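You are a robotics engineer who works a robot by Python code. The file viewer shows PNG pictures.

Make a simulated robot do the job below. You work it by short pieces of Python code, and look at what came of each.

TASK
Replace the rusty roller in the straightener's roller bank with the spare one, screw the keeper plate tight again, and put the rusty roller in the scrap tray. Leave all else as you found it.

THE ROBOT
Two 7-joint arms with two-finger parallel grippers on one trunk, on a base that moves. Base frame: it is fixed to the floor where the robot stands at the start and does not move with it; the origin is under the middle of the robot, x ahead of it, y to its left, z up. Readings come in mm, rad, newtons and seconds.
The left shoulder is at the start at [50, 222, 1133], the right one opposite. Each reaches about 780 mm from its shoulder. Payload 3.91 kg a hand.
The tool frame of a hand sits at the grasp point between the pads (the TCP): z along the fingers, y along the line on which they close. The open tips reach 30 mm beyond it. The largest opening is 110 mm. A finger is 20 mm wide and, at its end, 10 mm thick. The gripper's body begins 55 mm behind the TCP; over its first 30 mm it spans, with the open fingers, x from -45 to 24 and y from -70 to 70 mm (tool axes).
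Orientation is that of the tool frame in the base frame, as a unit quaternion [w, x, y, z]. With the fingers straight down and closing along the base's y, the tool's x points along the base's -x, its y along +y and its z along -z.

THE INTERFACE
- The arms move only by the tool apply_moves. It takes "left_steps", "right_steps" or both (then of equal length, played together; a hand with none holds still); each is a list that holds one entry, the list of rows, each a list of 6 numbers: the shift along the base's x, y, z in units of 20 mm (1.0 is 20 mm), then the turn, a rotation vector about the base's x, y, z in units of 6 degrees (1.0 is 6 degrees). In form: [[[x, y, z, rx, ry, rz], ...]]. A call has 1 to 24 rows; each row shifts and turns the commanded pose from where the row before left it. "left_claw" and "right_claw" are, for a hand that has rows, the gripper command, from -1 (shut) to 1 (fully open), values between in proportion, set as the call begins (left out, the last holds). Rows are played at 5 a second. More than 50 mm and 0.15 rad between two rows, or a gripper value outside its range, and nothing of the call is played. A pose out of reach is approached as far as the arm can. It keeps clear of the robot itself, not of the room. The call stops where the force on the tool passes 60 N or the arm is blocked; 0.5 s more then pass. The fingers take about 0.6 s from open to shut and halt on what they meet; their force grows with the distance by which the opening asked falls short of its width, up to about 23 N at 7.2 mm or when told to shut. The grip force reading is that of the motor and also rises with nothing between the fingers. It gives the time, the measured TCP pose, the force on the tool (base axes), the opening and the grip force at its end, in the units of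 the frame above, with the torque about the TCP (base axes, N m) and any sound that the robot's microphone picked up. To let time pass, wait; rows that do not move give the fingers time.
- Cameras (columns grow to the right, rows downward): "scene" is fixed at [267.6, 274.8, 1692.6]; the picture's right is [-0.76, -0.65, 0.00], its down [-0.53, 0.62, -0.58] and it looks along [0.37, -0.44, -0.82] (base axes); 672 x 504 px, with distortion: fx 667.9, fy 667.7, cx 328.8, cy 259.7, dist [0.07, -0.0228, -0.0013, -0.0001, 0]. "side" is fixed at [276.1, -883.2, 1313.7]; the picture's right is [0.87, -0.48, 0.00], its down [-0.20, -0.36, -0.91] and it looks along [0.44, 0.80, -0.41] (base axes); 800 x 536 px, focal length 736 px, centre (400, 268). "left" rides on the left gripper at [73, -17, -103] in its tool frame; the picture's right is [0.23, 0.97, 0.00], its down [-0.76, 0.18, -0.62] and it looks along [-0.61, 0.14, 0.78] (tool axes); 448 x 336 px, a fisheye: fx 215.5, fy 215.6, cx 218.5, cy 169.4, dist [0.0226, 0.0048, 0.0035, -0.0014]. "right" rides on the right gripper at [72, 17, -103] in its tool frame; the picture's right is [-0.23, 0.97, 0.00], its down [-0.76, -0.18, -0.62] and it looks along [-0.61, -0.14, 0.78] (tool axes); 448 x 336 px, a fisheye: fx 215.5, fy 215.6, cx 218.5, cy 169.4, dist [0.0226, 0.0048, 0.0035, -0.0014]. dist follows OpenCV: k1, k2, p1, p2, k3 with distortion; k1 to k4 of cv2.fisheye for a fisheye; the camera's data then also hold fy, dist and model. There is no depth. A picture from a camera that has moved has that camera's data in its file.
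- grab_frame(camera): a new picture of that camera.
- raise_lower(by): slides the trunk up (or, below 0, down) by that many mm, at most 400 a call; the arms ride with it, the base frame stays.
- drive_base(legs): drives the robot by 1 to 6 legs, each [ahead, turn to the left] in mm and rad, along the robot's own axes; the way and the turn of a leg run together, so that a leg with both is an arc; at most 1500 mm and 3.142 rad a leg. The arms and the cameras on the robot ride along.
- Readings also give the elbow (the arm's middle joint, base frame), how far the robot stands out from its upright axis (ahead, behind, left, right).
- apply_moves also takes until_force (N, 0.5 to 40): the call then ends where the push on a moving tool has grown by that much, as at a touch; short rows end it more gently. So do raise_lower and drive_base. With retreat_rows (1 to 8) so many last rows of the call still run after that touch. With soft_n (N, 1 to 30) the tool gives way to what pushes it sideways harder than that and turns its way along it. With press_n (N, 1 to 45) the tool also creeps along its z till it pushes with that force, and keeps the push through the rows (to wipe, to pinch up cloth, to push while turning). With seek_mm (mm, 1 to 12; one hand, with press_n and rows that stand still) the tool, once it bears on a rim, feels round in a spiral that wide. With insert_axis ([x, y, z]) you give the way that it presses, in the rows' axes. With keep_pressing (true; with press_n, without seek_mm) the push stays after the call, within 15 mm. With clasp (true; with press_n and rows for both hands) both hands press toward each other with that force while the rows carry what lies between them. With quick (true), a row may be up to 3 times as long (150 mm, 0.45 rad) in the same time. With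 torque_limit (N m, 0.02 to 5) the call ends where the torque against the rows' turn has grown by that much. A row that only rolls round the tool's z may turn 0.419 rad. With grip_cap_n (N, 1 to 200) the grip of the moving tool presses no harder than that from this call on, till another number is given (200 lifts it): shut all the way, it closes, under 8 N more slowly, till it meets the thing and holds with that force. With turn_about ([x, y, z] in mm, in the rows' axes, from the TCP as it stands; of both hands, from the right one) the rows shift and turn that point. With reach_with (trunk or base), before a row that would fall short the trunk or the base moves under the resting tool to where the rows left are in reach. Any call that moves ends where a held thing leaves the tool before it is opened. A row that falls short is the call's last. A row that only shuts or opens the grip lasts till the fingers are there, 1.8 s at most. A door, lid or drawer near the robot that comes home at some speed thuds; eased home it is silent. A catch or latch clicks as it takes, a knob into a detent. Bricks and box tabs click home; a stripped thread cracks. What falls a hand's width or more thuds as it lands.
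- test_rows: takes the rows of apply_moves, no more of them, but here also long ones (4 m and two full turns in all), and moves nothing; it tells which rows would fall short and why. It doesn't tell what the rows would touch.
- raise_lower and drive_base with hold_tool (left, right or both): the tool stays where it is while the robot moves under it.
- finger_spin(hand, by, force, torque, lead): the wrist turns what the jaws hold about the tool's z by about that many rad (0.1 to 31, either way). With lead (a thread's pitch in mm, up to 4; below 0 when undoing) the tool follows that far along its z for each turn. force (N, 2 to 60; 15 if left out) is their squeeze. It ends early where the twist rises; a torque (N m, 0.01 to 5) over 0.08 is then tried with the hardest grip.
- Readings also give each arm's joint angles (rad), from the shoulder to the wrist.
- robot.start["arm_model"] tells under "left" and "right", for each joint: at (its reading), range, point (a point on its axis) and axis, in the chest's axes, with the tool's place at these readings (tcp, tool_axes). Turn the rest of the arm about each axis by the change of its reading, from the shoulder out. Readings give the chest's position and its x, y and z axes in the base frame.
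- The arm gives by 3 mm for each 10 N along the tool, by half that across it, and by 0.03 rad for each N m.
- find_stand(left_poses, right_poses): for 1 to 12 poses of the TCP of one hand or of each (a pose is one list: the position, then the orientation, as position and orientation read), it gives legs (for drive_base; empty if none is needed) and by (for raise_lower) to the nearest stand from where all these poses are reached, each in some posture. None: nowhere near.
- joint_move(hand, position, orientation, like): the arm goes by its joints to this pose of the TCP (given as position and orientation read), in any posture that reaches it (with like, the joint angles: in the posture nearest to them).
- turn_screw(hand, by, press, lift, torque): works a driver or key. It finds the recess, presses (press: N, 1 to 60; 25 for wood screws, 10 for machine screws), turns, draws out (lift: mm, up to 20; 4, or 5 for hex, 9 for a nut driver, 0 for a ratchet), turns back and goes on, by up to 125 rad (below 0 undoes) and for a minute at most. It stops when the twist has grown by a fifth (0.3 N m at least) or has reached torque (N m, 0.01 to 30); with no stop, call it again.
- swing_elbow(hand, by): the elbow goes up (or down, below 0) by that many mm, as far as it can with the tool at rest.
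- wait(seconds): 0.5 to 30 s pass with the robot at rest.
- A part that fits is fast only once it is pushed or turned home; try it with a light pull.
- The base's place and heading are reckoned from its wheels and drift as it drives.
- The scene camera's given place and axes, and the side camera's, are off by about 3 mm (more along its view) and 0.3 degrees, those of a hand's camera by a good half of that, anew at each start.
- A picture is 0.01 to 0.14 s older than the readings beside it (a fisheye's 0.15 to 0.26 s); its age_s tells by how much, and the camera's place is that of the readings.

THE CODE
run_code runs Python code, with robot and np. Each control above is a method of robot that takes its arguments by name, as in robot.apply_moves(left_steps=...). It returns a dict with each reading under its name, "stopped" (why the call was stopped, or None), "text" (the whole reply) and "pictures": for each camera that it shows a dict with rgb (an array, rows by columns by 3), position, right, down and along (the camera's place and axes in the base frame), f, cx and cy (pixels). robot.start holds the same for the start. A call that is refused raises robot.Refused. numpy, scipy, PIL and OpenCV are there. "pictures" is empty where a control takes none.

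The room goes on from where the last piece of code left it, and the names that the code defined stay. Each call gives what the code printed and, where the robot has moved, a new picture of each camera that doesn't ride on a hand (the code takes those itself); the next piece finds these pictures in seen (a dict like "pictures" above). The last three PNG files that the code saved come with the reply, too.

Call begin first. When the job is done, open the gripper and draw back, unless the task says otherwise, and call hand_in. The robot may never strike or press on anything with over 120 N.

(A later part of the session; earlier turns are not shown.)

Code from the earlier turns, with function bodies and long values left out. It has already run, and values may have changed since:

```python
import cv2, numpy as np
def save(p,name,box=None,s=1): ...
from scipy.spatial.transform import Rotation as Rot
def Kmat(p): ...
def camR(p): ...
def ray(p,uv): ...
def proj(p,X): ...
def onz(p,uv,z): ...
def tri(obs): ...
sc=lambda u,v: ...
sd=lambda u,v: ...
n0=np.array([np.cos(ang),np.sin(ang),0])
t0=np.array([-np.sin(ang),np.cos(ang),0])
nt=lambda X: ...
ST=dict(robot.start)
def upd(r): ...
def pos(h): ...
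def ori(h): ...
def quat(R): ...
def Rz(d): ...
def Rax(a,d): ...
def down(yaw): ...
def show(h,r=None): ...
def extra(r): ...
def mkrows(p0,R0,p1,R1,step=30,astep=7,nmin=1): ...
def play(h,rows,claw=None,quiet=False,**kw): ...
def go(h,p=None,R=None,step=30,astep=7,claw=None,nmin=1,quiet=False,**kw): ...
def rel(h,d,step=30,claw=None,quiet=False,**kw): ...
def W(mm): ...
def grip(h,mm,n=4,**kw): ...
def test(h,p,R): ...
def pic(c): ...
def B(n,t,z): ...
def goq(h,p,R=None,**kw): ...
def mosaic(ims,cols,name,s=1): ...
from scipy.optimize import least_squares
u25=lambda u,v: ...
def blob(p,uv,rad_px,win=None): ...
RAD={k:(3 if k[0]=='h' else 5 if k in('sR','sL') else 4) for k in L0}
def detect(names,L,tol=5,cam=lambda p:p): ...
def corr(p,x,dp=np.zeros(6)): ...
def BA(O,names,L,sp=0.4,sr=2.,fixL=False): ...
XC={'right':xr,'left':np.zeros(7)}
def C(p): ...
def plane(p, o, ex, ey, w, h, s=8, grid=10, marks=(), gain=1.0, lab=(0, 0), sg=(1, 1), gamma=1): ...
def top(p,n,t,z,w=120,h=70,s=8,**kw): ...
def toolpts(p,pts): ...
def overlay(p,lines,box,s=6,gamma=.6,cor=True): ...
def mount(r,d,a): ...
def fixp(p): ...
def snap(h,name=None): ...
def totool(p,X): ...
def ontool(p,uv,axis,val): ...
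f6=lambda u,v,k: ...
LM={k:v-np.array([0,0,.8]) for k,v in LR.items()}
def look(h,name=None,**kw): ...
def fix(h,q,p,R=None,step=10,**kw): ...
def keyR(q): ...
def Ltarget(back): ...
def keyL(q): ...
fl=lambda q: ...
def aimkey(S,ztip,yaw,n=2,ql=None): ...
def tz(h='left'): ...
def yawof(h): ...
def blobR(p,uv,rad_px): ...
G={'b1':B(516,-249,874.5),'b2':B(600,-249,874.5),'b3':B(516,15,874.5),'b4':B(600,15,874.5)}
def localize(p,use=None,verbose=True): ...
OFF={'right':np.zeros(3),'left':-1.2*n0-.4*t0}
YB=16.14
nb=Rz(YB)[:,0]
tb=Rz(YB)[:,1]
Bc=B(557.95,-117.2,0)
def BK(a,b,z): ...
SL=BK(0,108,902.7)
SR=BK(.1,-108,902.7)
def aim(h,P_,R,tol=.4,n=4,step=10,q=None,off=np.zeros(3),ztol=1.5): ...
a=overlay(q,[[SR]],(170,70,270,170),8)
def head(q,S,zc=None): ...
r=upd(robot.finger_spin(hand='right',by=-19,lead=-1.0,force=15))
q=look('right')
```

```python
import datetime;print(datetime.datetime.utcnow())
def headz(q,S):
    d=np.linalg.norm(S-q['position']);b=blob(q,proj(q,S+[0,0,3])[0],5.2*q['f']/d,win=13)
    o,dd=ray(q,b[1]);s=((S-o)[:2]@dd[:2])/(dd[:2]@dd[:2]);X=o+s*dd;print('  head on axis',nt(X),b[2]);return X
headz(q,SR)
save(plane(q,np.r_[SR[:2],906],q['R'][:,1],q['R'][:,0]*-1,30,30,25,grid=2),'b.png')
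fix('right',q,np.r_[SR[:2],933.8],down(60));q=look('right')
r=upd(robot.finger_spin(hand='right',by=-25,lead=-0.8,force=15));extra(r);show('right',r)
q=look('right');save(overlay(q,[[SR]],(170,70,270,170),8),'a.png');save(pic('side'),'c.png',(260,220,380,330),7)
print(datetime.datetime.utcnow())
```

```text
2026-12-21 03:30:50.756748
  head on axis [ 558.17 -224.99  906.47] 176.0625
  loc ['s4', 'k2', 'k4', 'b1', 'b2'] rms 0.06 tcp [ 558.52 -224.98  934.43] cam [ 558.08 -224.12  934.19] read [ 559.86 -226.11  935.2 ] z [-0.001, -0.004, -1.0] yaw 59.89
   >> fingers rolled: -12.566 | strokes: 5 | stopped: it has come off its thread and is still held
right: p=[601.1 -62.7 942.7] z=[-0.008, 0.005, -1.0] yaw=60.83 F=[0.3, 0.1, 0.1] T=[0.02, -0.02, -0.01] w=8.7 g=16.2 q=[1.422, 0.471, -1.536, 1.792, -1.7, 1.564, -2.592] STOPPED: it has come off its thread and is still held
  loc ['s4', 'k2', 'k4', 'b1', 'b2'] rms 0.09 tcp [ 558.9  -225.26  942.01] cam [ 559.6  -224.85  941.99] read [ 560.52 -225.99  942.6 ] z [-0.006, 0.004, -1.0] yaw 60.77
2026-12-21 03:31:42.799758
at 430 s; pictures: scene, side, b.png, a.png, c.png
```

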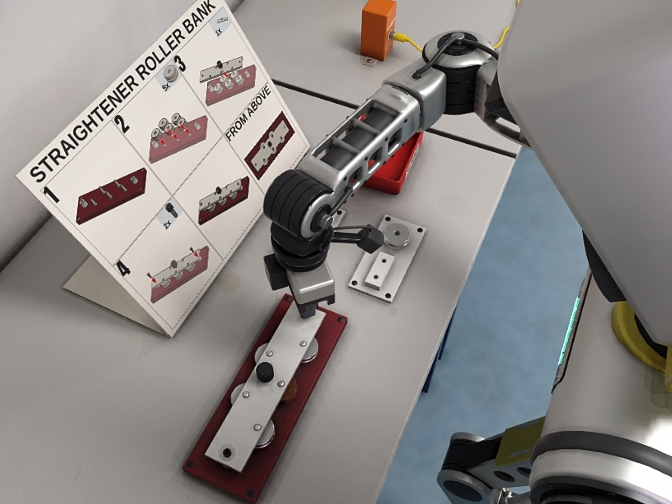

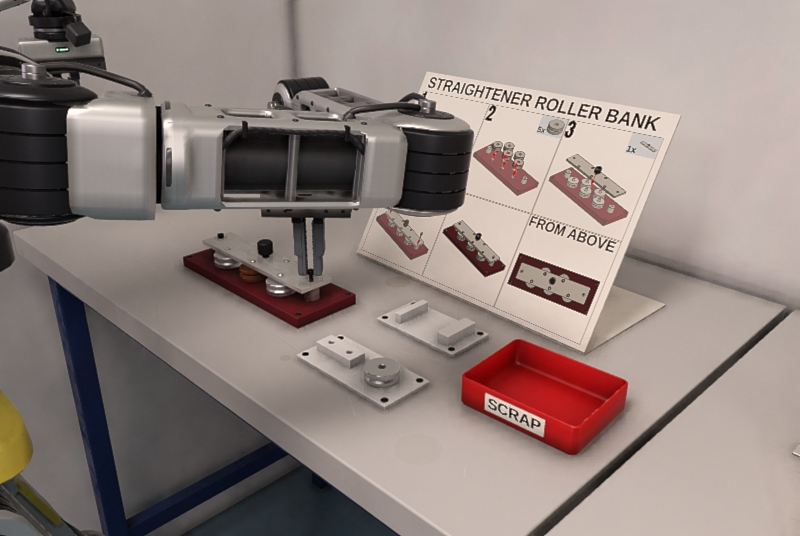

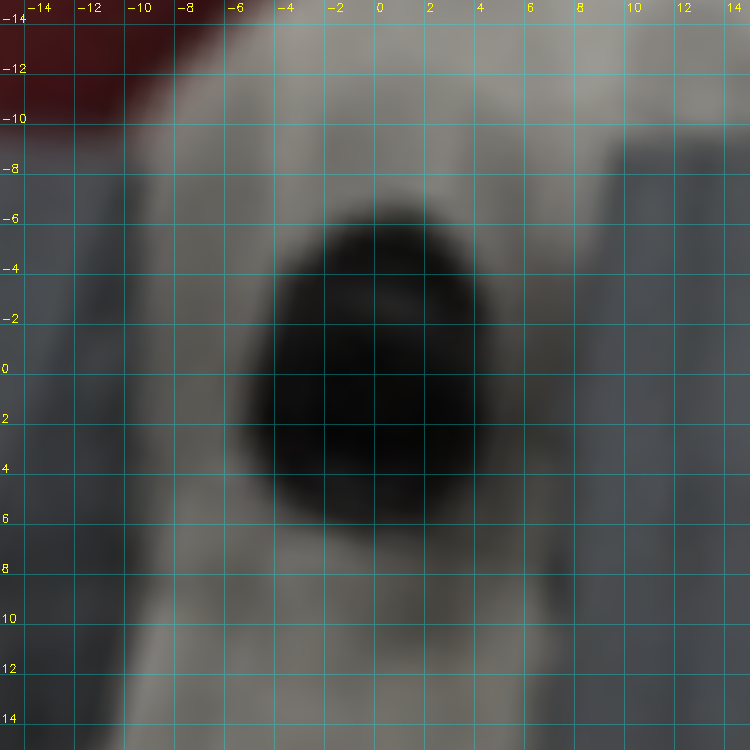

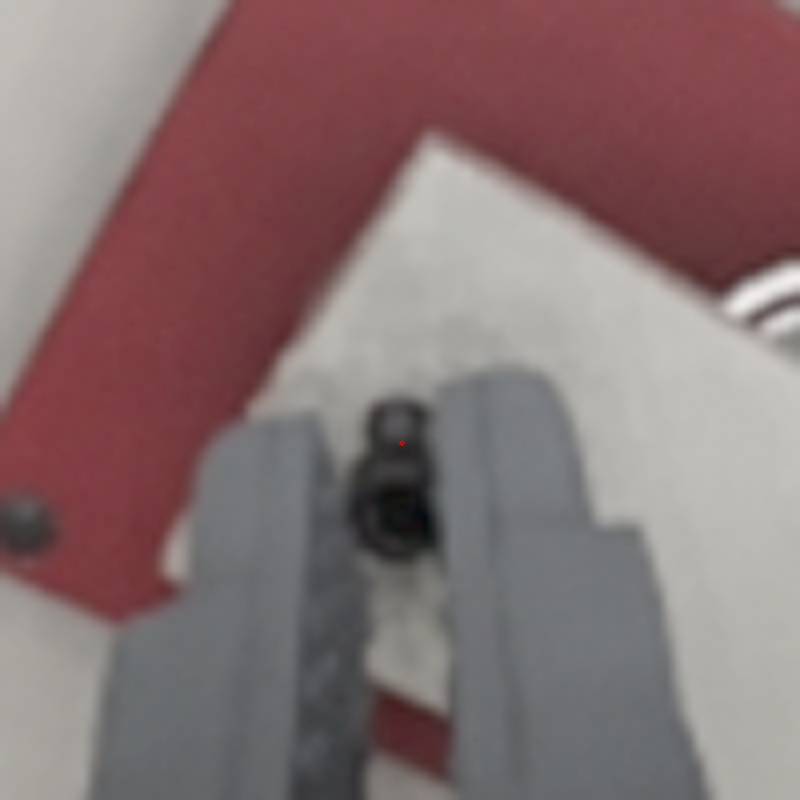

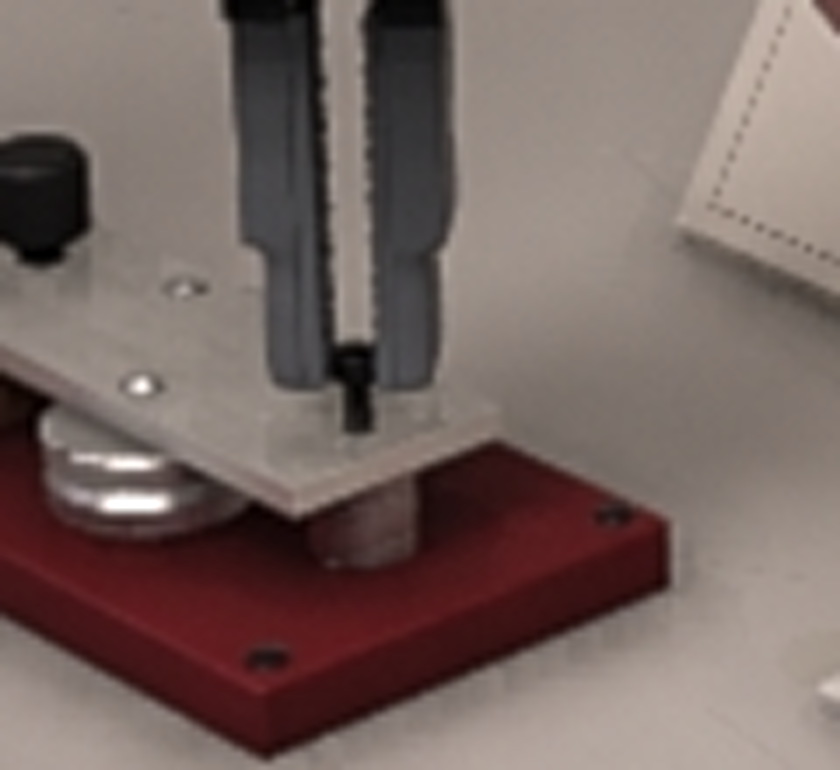

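```python
q0=q
rel('right',[0,0,6],step=1.5,quiet=True);show('right');s1=pic('side');q1=look('right')
rel('right',[0,0,14],step=3,quiet=True);show('right')
q=look('right');s2=pic('side')
def scr(q,dx=0,z0=24,z1=43): return [toolpts(q,[[dx,0,z0],[dx,0,z1]])]
mosaic([overlay(x,scr(x),(190,100,250,160),10) for x in(q0,q1,q)],3,'a.png')
mosaic([overlay(x,[],(280,230,350,300),10,gamma=1) for x in(s1,s2)],2,'b.png')
```

```text
right: p=[600.  -62.4 947. ] z=[-0.008, 0.005, -1.0] yaw=60.83 F=[-0.3, 0.6, -0.9] T=[0.02, 0.02, 0.0] w=8.7 g=16.5 q=[1.431, 0.471, -1.529, 1.796, -1.689, 1.573, -2.59]
  loc ['s4', 'k2', 'k4', 'b1', 'b2'] rms 0.08 tcp [ 558.75 -225.44  947.25] cam [ 558.63 -226.17  946.99] read [ 559.64 -225.42  947.  ] z [-0.007, 0.005, -1.0] yaw 60.80
right: p=[600.6 -62.2 961.5] z=[-0.008, 0.005, -1.0] yaw=60.83 F=[0.4, 0.2, 0.3] T=[0.05, 0.02, -0.06] w=8.7 g=16.3 q=[1.454, 0.471, -1.51, 1.799, -1.663, 1.597, -2.587]
  loc ['s4', 'k2', 'k4', 'b1', 'b2'] rms 0.07 tcp [ 558.94 -225.25  961.61] cam [ 559.19 -225.    961.59] read [ 560.08 -225.34  961.4 ] z [-0.006, 0.006, -1.0] yaw 60.78
at 434 s; pictures: scene, side, a.png, b.png
```

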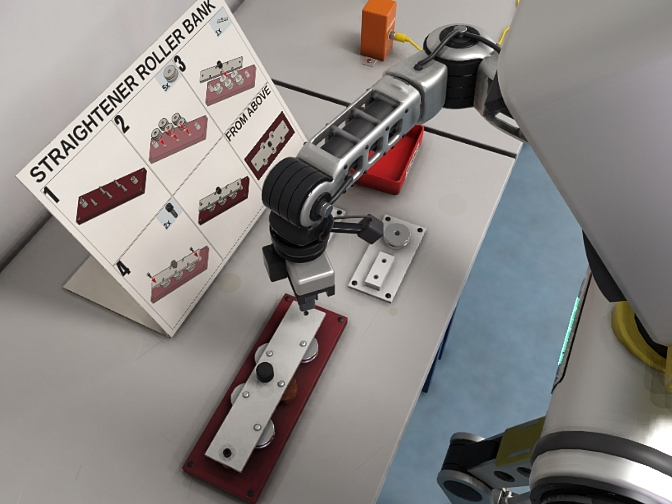

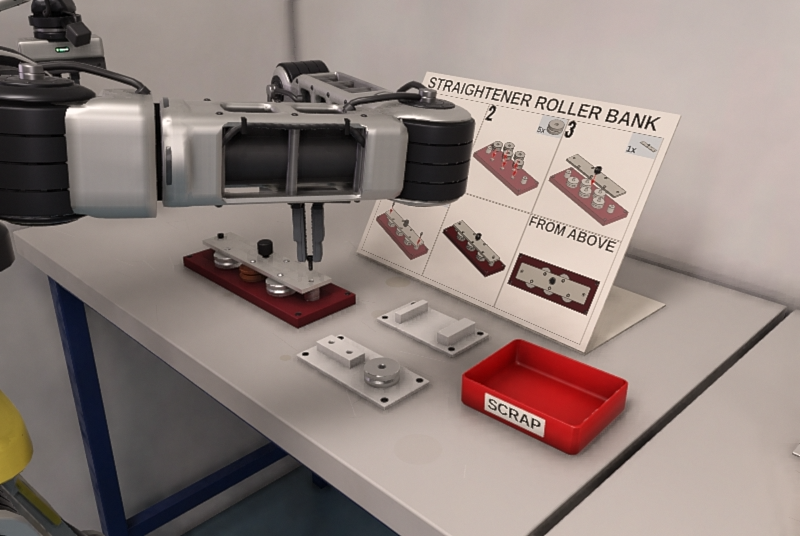

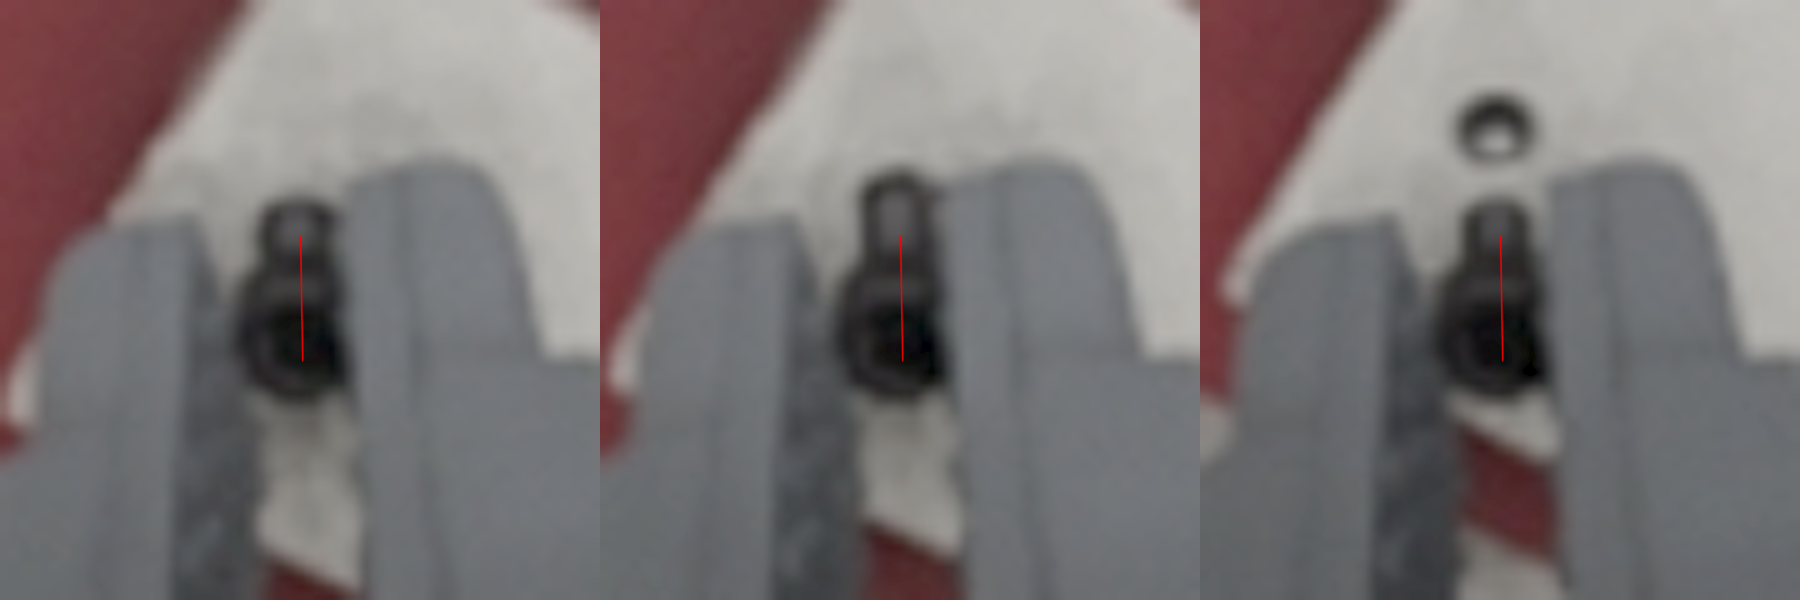

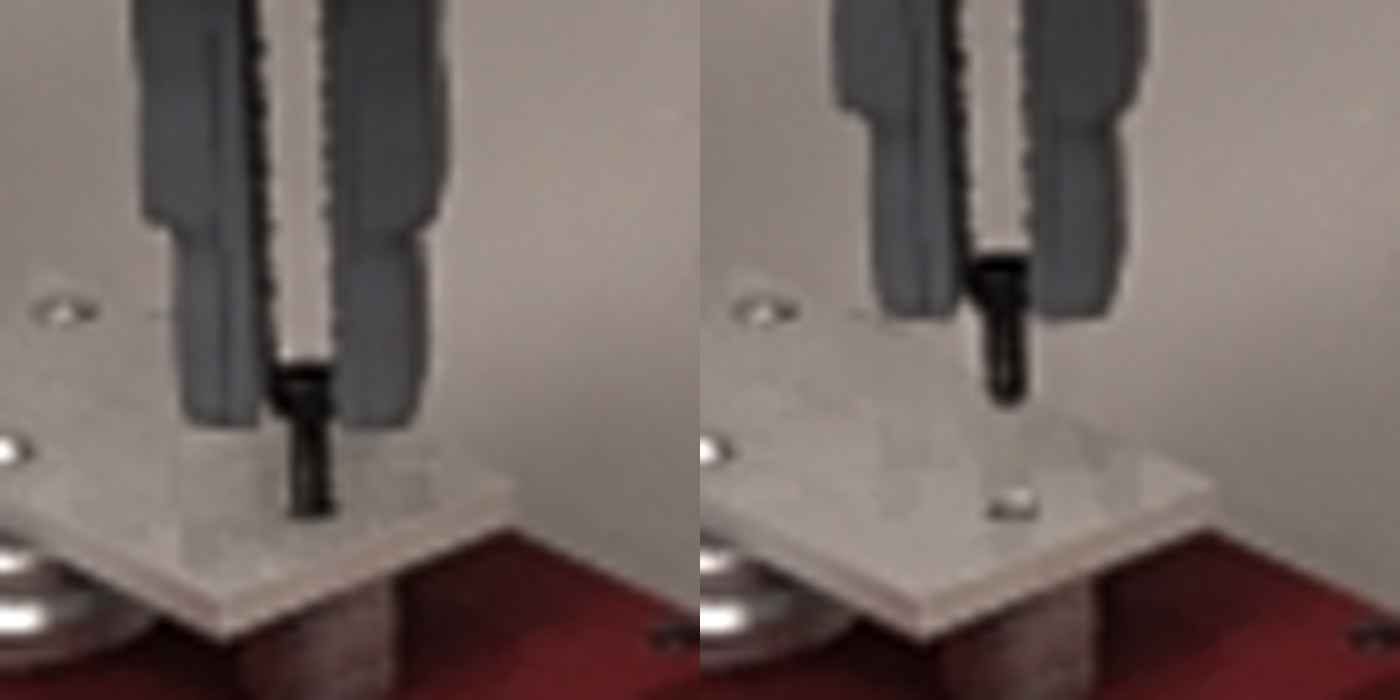

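```python
STIP=np.array([0,0,46.]);H1=LM['h1'].copy();H2=LM['h2'].copy();print(nt(H1),nt(H2))
rel('right',[0,0,15],quiet=True)
goq('right',np.r_[H1[:2],975],down(55))
goq('right',np.r_[H1[:2],945],down(55))
LM.pop('h1')
q=aim('right',H1+[0,0,5],down(55),off=STIP,tol=.45,n=6,ztol=2);q=look('right')
save(overlay(q,scr(q,0,26,46)+[[H1]],(190,100,250,160),12),'a.png');save(pic('side'),'b.png',(300,290,400,390),8)
```

```text
[ 498.9  -368.79  876.64] [ 498.77 -336.7   876.58]
   aim err [-0.02  0.56  1.38] [ 0.05  0.19 -0.23]
   aim err [ 0.39 -0.17 -0.71] [-0.1   0.25  0.24]
  loc ['s1', 's2', 's3'] rms 0.07 tcp [ 499.49 -368.92  926.95] cam [ 498.14 -368.88  927.14] read [ 501.87 -369.17  926.6 ] z [-0.004, -0.002, -1.0] yaw 55.23
at 440 s; pictures: scene, side, a.png, b.png
```

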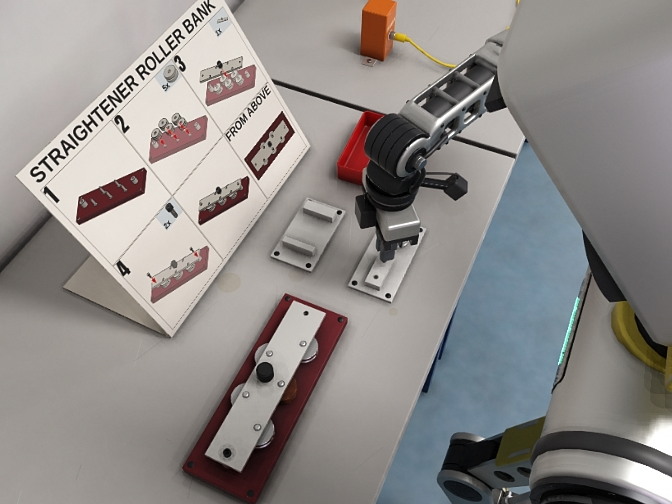

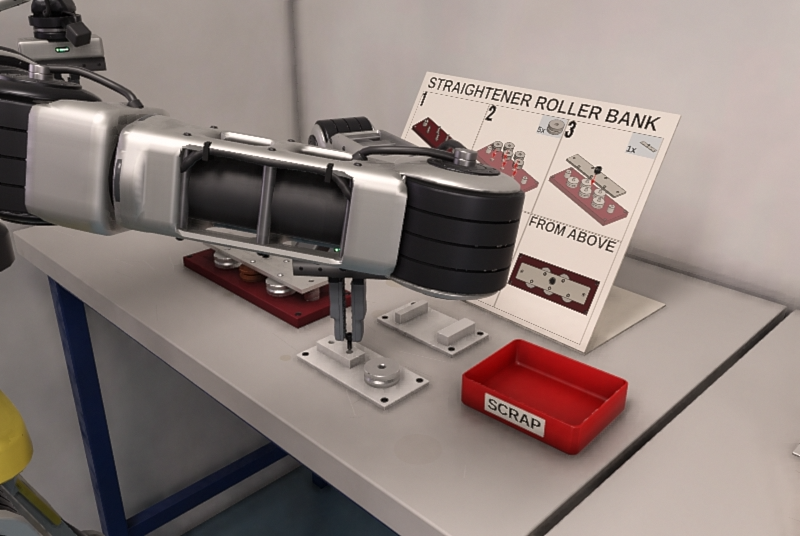

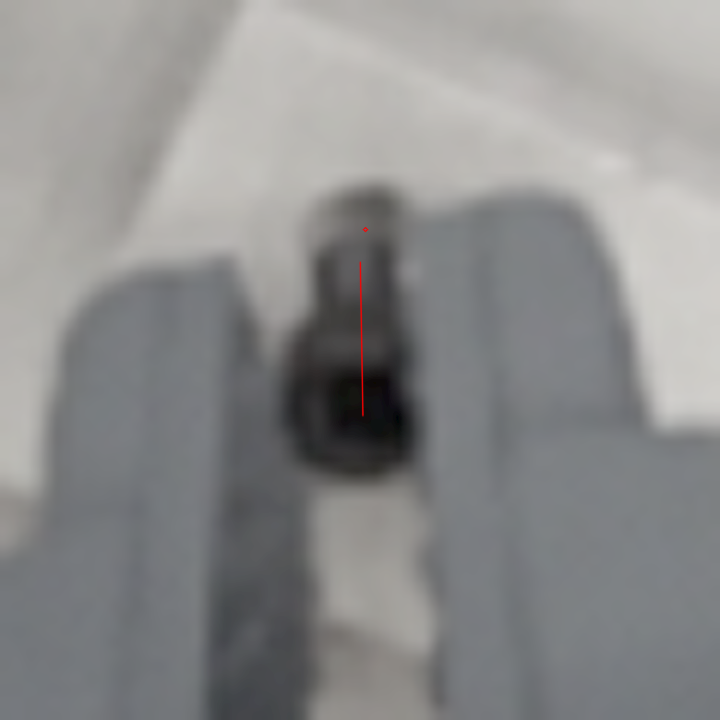

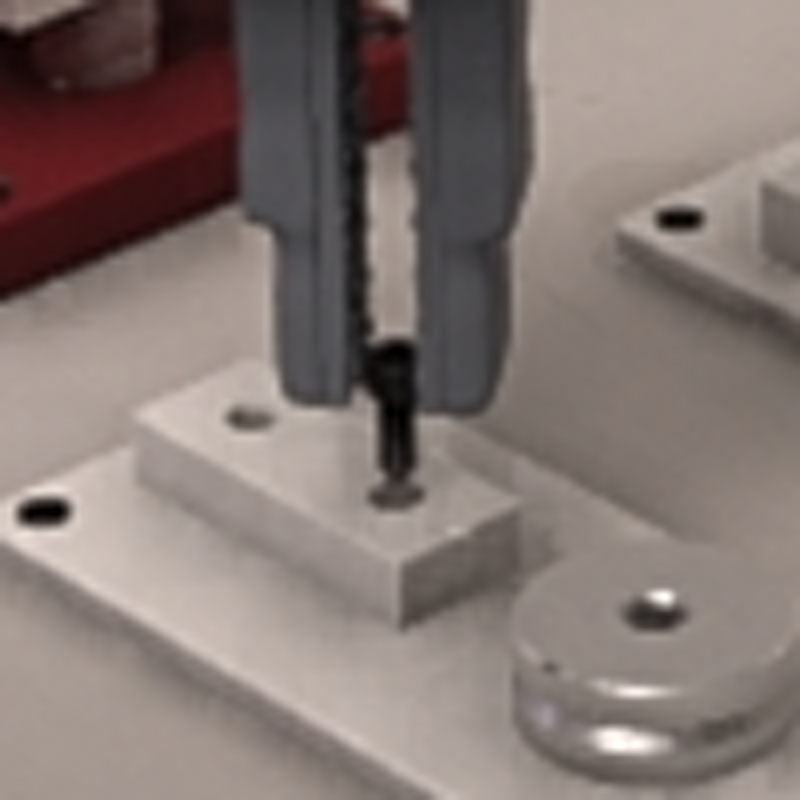

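```python
r=rel('right',[0,0,-20],step=.9,until_force=2.5)
q=look('right');print(ST['right_ft_force'])
save(overlay(q,scr(q,0,26,46)+[[H1]],(190,100,250,160),12),'a.png');save(pic('side'),'b.png',(300,290,400,390),8)
```

```text
>> right joints allow a turn about the tool's z of: [5.76, -0.349] | stopped in row 21 (right hand): the force on the tool changed by as much as was asked; the commanded pose now lies on the row's line, as far along as the tool got
right: p=[ 581.7 -217.9  910.2] z=[-0.002, -0.001, -1.0] yaw=55.28 F=[0.5, 0.0, 0.6] T=[-0.03, 0.01, 0.02] w=8.7 g=15.9 q=[1.299, 1.007, -1.539, 2.169, -1.799, 1.491, -2.646] STOPPED: stopped in row 21 (right hand): the force on the tool changed by as much as was asked; the commanded pose now lies on the row's line, as far along as the tool got
  loc ['s1', 's2', 's3'] rms 0.05 tcp [ 498.7  -368.93  911.13] cam [ 499.26 -369.26  911.55] read [ 499.09 -369.82  910.2 ] z [-0.003, 0.001, -1.0] yaw 55.27
[-0.6, 0.7, -0.1]
at 445 s; pictures: scene, side, a.png, b.png
```

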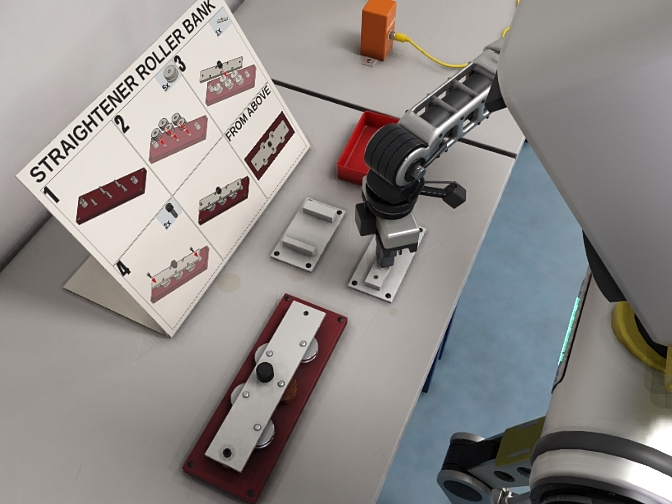

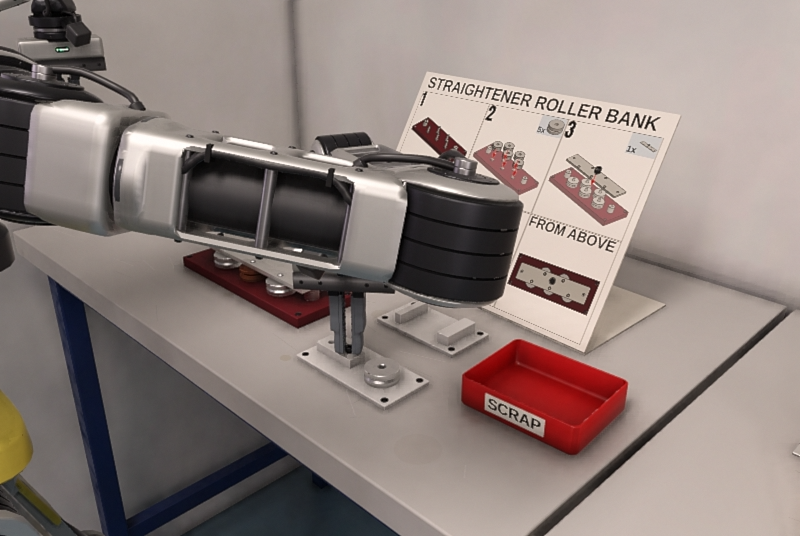

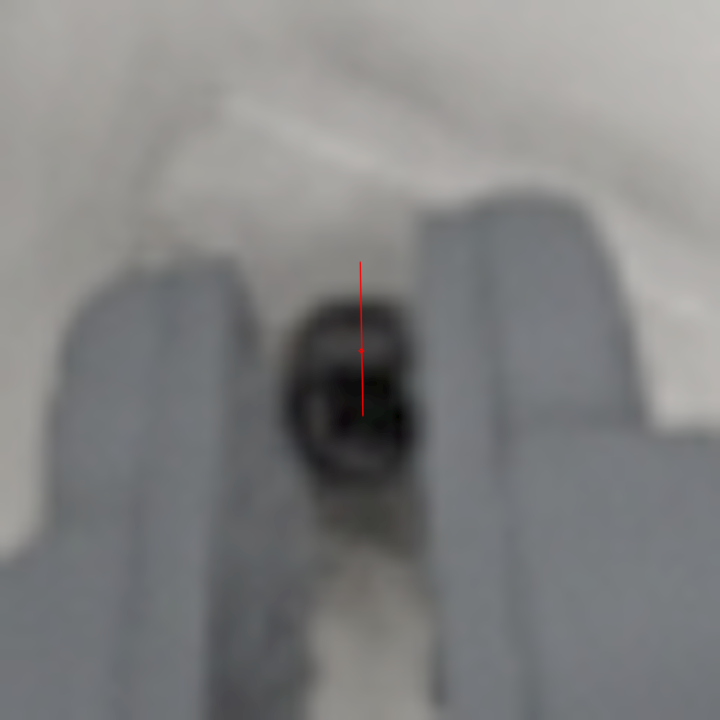

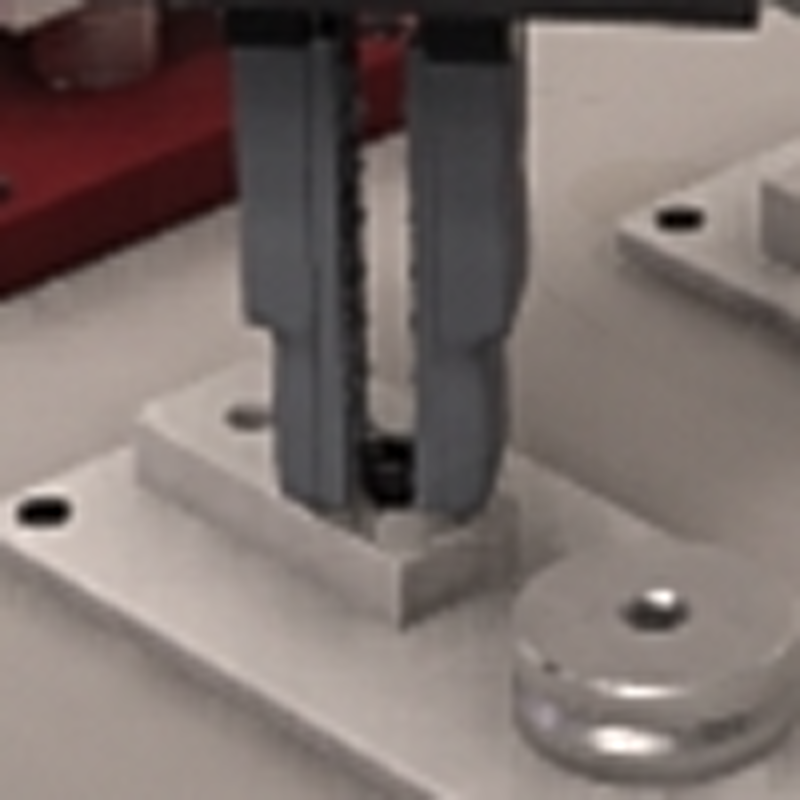

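```python
grip('right',20,n=4,quiet=True);q=look('right','park1');a=overlay(q,[[H1]],(190,100,250,160),10);s1=pic('side')
rel('right',[0,0,25],step=6,quiet=True);q=look('right');b=overlay(q,[[H1]],(190,80,250,140),10)
rel('right',[0,0,45],quiet=True)
goq('right',np.r_[SL[:2],985],down(0));goq('right',np.r_[SL[:2],965],down(30))
q=aim('right',np.r_[SL[:2],943],down(30),tol=.6,n=4);q=look('right');head(q,SL+[0,0,1.5])
c=overlay(q,[[SL]],(190,100,250,160),10)
mosaic([a,b,c],3,'a.png');save(s1,'b.png',(300,290,400,390),8)
```

```text
loc ['s1', 's2', 's3'] rms 0.05 tcp [ 498.7  -368.92  911.15] cam [ 499.27 -369.26  911.55] read [ 499.09 -369.82  910.2 ] z [-0.003, 0.001, -1.0] yaw 55.27
  loc ['s1', 's2', 's3'] rms 0.03 tcp [ 498.98 -368.37  935.49] cam [ 499.99 -368.59  935.38] read [ 499.86 -367.13  936.1 ] z [-0.004, -0.0, -1.0] yaw 55.28
   aim err [-0.38 -0.04  1.8 ] [-0.19 -0.16  0.08]
   aim err [ 0.95 -0.07 -1.49] [ 0.26 -0.04  0.03]
   aim err [-0.09 -0.48  0.43] [-0.12 -0.19  0.04]
  loc ['b3'] rms 0.04 tcp [557.58  -9.6  943.44] cam [557.55 -10.3  943.34] read [558.6   -9.26 942.9 ] z [0.003, -0.002, -1.0] yaw 30.04
  head [557.89  -9.36 904.2 ] in tool [-0.25  0.26 39.24] area 148.5625
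at 458 s; pictures: scene, side, a.png, b.png
```

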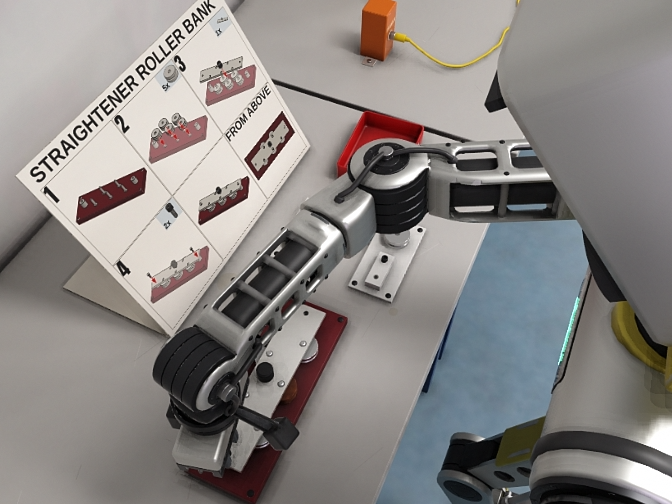

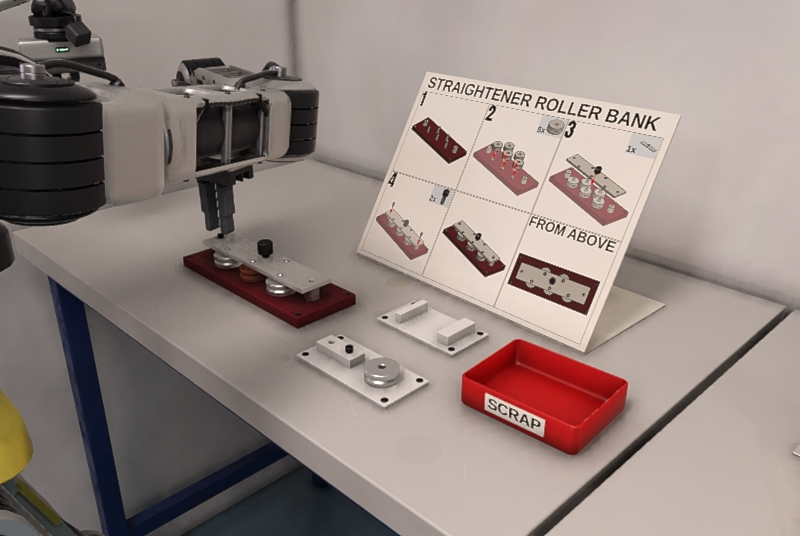

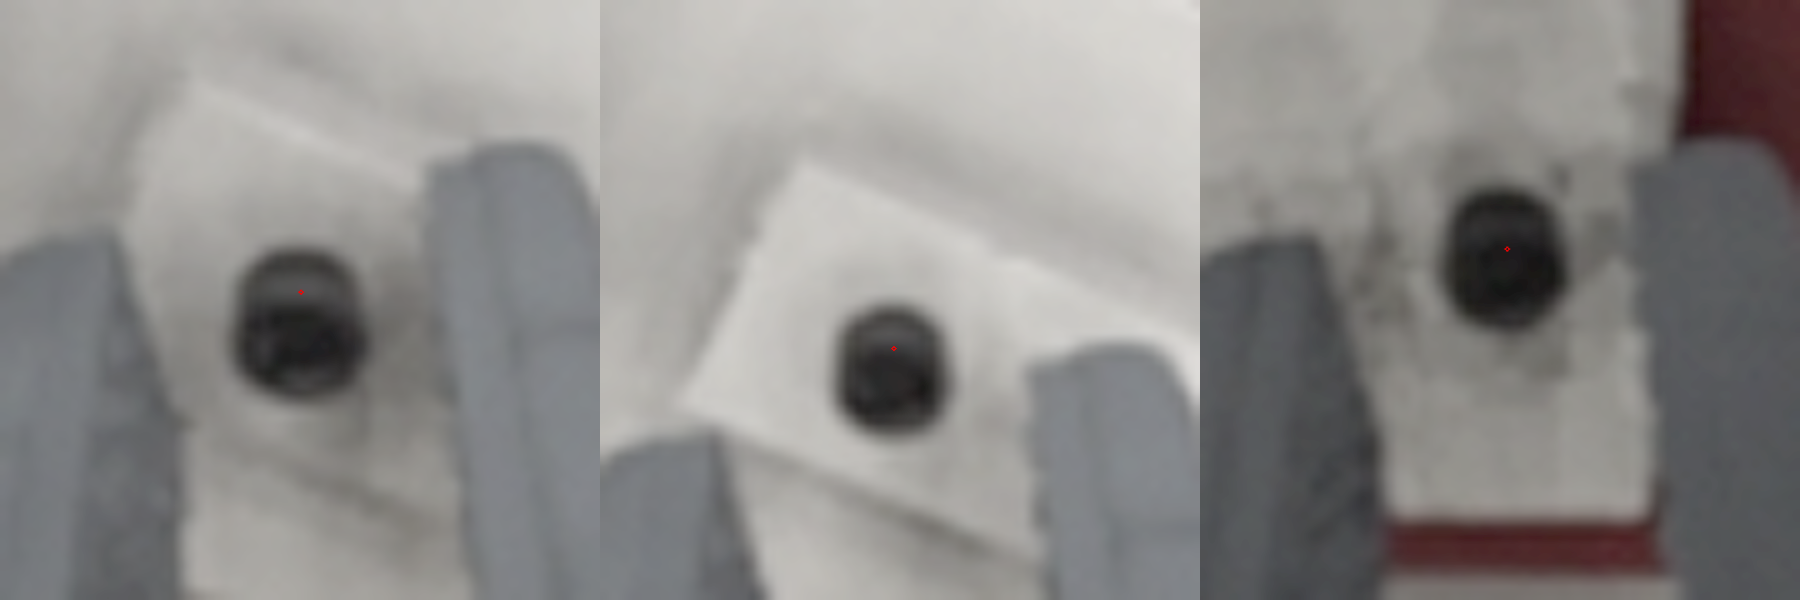

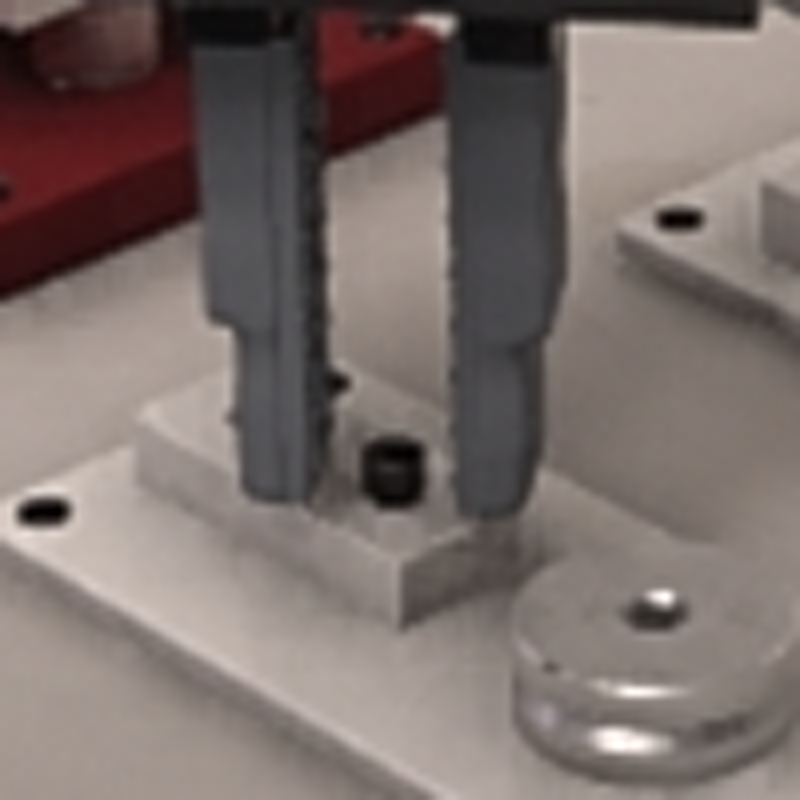

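```python
goq('right',np.r_[SL[:2],945],down(-60),astep=8)
q=aim('right',np.r_[SL[:2],939],down(-60),tol=.5,n=5);head(q,SL+[0,0,1.5])
r=rel('right',[0,0,-11],step=.7,until_force=2.5)
q=look('right');X=head(q,SL+[0,0,1.5])
e=totool(q,X)
play('right',[[*(q['R']@np.r_[e[:2],0]/20*(np.linalg.norm(e[:2])>.6))[:2],.7/20,0,0,0],[0.]*6,[0.]*6],quiet=True);q=look('right');X=head(q,SL+[0,0,1.5]);print(ST['right_ft_force'])
save(overlay(q,[[SL]],(170,70,270,170),8),'a.png')
```

```text
aim err [ 0.37  0.33 -0.14] [0.12 0.05 0.16]
  head [557.54  -8.86 904.2 ] in tool [ 0.07 -0.5  34.66] area 151.125
   >> right joints allow a turn about the tool's z of: [3.491, -2.443] | stopped in row 16 (right hand): the force on the tool changed by as much as was asked; the commanded pose now lies on the row's line, as far along as the tool got
right: p=[539.6 145.1 930.6] z=[-0.001, 0.003, -1.0] yaw=-59.85 F=[0.9, 0.0, 0.9] T=[-0.02, 0.02, 0.02] w=19.7 g=0.1 q=[1.379, -0.271, -1.511, 1.073, -1.785, 1.578, -0.469] STOPPED: stopped in row 16 (right hand): the force on the tool changed by as much as was asked; the commanded pose now lies on the row's line, as far along as the tool got
  loc ['b3', 'b4'] rms 0.11 tcp [557.98  -8.79 931.17] cam [556.65  -8.64 931.42] read [558.79  -9.31 930.6 ] z [-0.001, 0.002, -1.0] yaw -59.80
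  head [557.63  -8.57 904.2 ] in tool [ 0.23 -0.28 26.97] area 163.125
  loc ['b3', 'b4'] rms 0.05 tcp [557.99  -9.02 931.85] cam [557.49  -9.29 931.85] read [557.95  -9.69 931.7 ] z [0.001, 0.003, -1.0] yaw -59.92
  head [557.49  -8.52 904.2 ] in tool [ 0.52 -0.41 27.65] area 161.4375
[0.5, 0.5, 0.7]
at 468 s; pictures: scene, side, a.png
```

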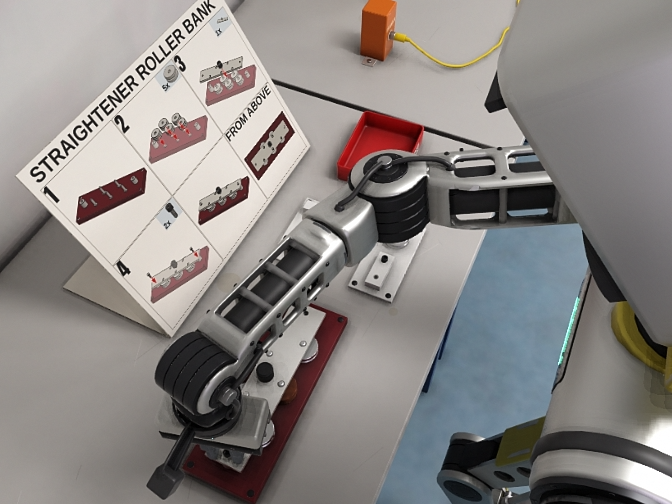

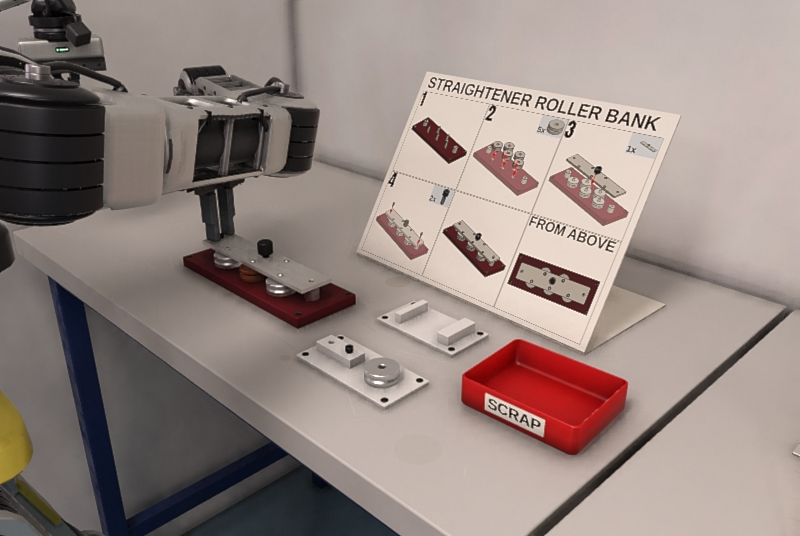

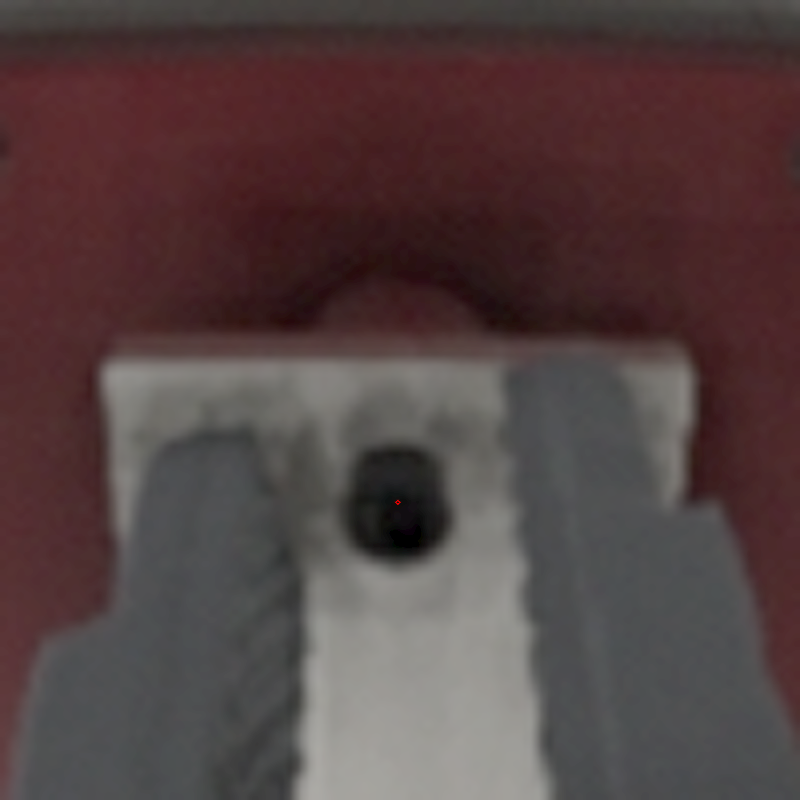

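```python
r=upd(robot.finger_spin(hand='right',by=-19,lead=-0.8,force=15));extra(r);show('right',r)
q=look('right');X=headz(q,SL);save(overlay(q,[[SL]],(170,70,270,170),8),'a.png');save(pic('side'),'b.png',(180,190,280,280),8)
```

```text
>> fingers rolled: -17.802 | strokes: 7
right: p=[539.6 144.8 933.6] z=[-0.016, -0.005, -1.0] yaw=61.08 F=[-0.3, 0.2, 0.1] T=[0.05, -0.02, -0.01] w=15.3 g=0.1 q=[1.515, -0.279, -1.688, 1.056, -1.553, 1.461, -2.58]
  loc ['b3'] rms 0.07 tcp [557.99  -9.1  935.45] cam [557.65  -7.94 935.8 ] read [558.61  -9.57 933.6 ] z [-0.015, -0.002, -1.0] yaw 61.04
  head on axis [557.7   -9.22 906.83] 167.0
at 535 s; pictures: scene, side, a.png, b.png
```

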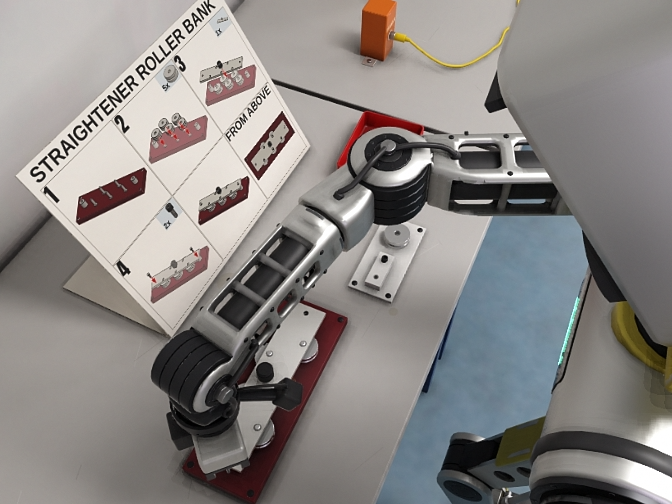

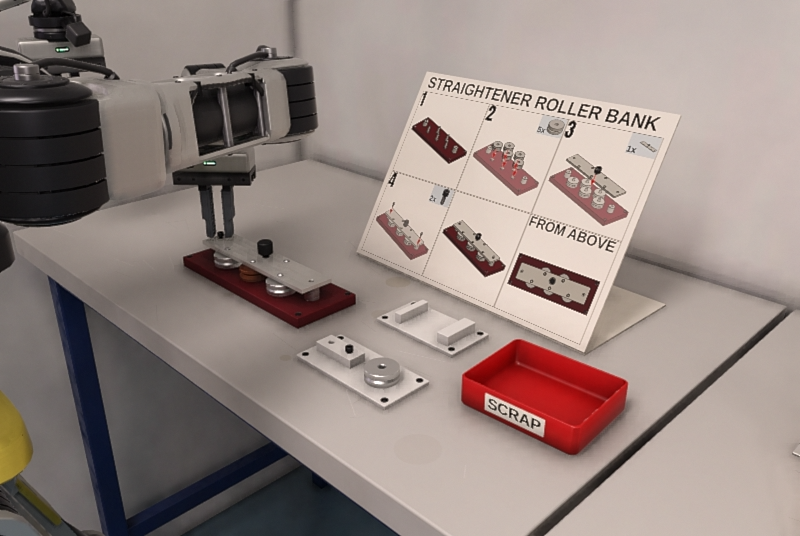

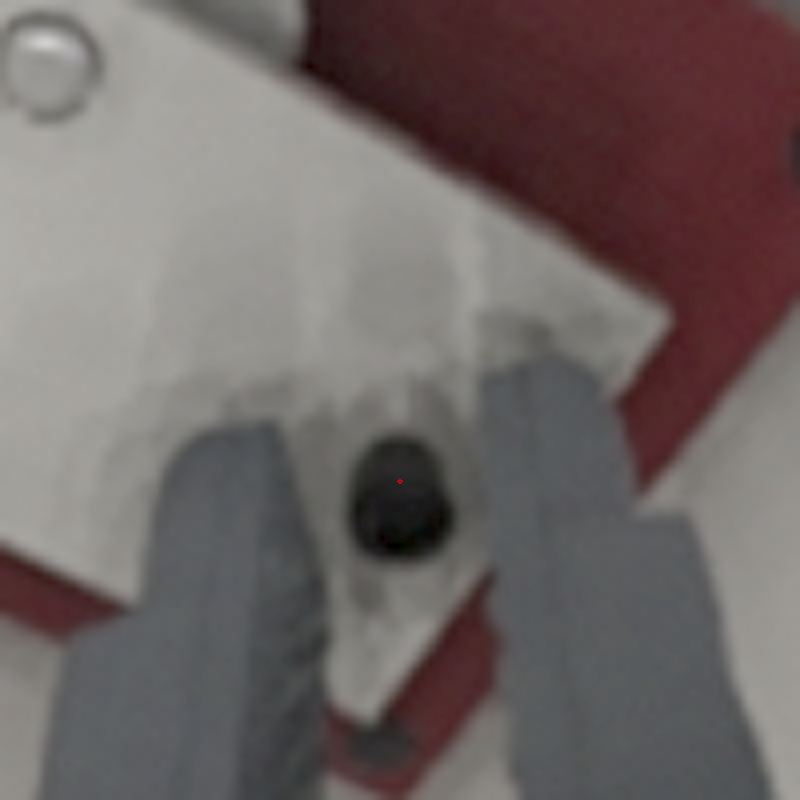

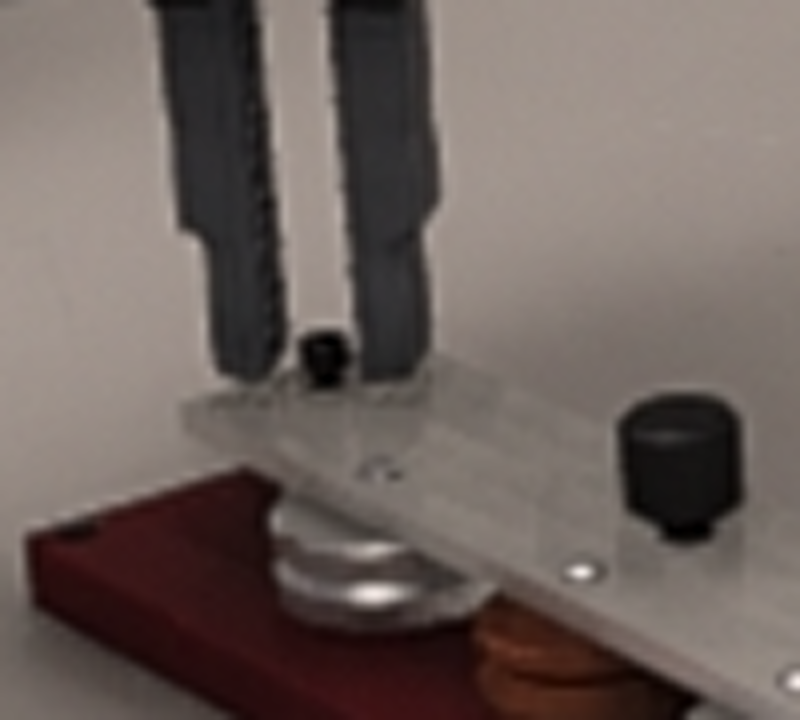

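```python
fix('right',q,np.r_[SL[:2],933.8],down(60));q=look('right');headz(q,SL)
r=upd(robot.finger_spin(hand='right',by=-25,lead=-0.8,force=15));extra(r);show('right',r)
q0=look('right')
if r.get('stopped') and 'come off' in r['stopped']:
    rel('right',[0,0,6],step=1.5,quiet=True);show('right');q1=look('right')
    rel('right',[0,0,14],step=3,quiet=True);show('right');q=look('right')
    mosaic([overlay(x,scr(x,0,26,46),(190,100,250,160),10) for x in(q0,q1,q)],3,'a.png');print(totool(q1,SL))
save(pic('side'),'b.png',(180,190,280,280),8)
```

```text
loc ['b3'] rms 0.05 tcp [557.8   -9.43 933.54] cam [558.12  -8.69 933.83] read [559.06  -7.62 933.1 ] z [-0.007, 0.002, -1.0] yaw 60.01
  head on axis [557.82  -9.41 906.82] 172.8125
   >> fingers rolled: -9.425 | strokes: 4 | stopped: it has come off its thread and is still held
right: p=[539.  145.3 939.5] z=[-0.005, 0.004, -1.0] yaw=60.67 F=[-1.0, -0.5, -0.5] T=[-0.04, 0.03, -0.03] w=8.6 g=15.3 q=[1.534, -0.271, -1.693, 1.082, -1.545, 1.452, -2.557] STOPPED: it has come off its thread and is still held
  loc ['b3'] rms 0.03 tcp [557.11  -9.46 939.91] cam [556.88  -9.76 939.78] read [558.17  -8.93 939.4 ] z [-0.005, 0.005, -1.0] yaw 60.63
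right: p=[538.5 144.7 945.2] z=[-0.005, 0.004, -1.0] yaw=60.67 F=[0.8, 0.2, 0.4] T=[0.02, 0.01, 0.01] w=8.6 g=16.1 q=[1.545, -0.269, -1.686, 1.086, -1.538, 1.459, -2.557]
  loc ['b3'] rms 0.02 tcp [557.17  -9.31 945.32] cam [557.36  -9.55 945.25] read [557.62  -9.39 945.1 ] z [-0.004, 0.005, -1.0] yaw 60.65
right: p=[540.4 145.3 959.1] z=[-0.005, 0.004, -1.0] yaw=60.67 F=[0.0, 0.4, 0.1] T=[-0.02, -0.03, -0.02] w=8.6 g=15.8 q=[1.569, -0.265, -1.667, 1.091, -1.524, 1.482, -2.557]
  loc ['b3'] rms 0.03 tcp [557.8   -9.67 959.9 ] cam [557.76 -10.03 959.78] read [559.58  -9.44 958.9 ] z [-0.004, 0.004, -1.0] yaw 60.71
[-0.42 -0.56 42.62]
at 577 s; pictures: scene, side, a.png, b.png
```

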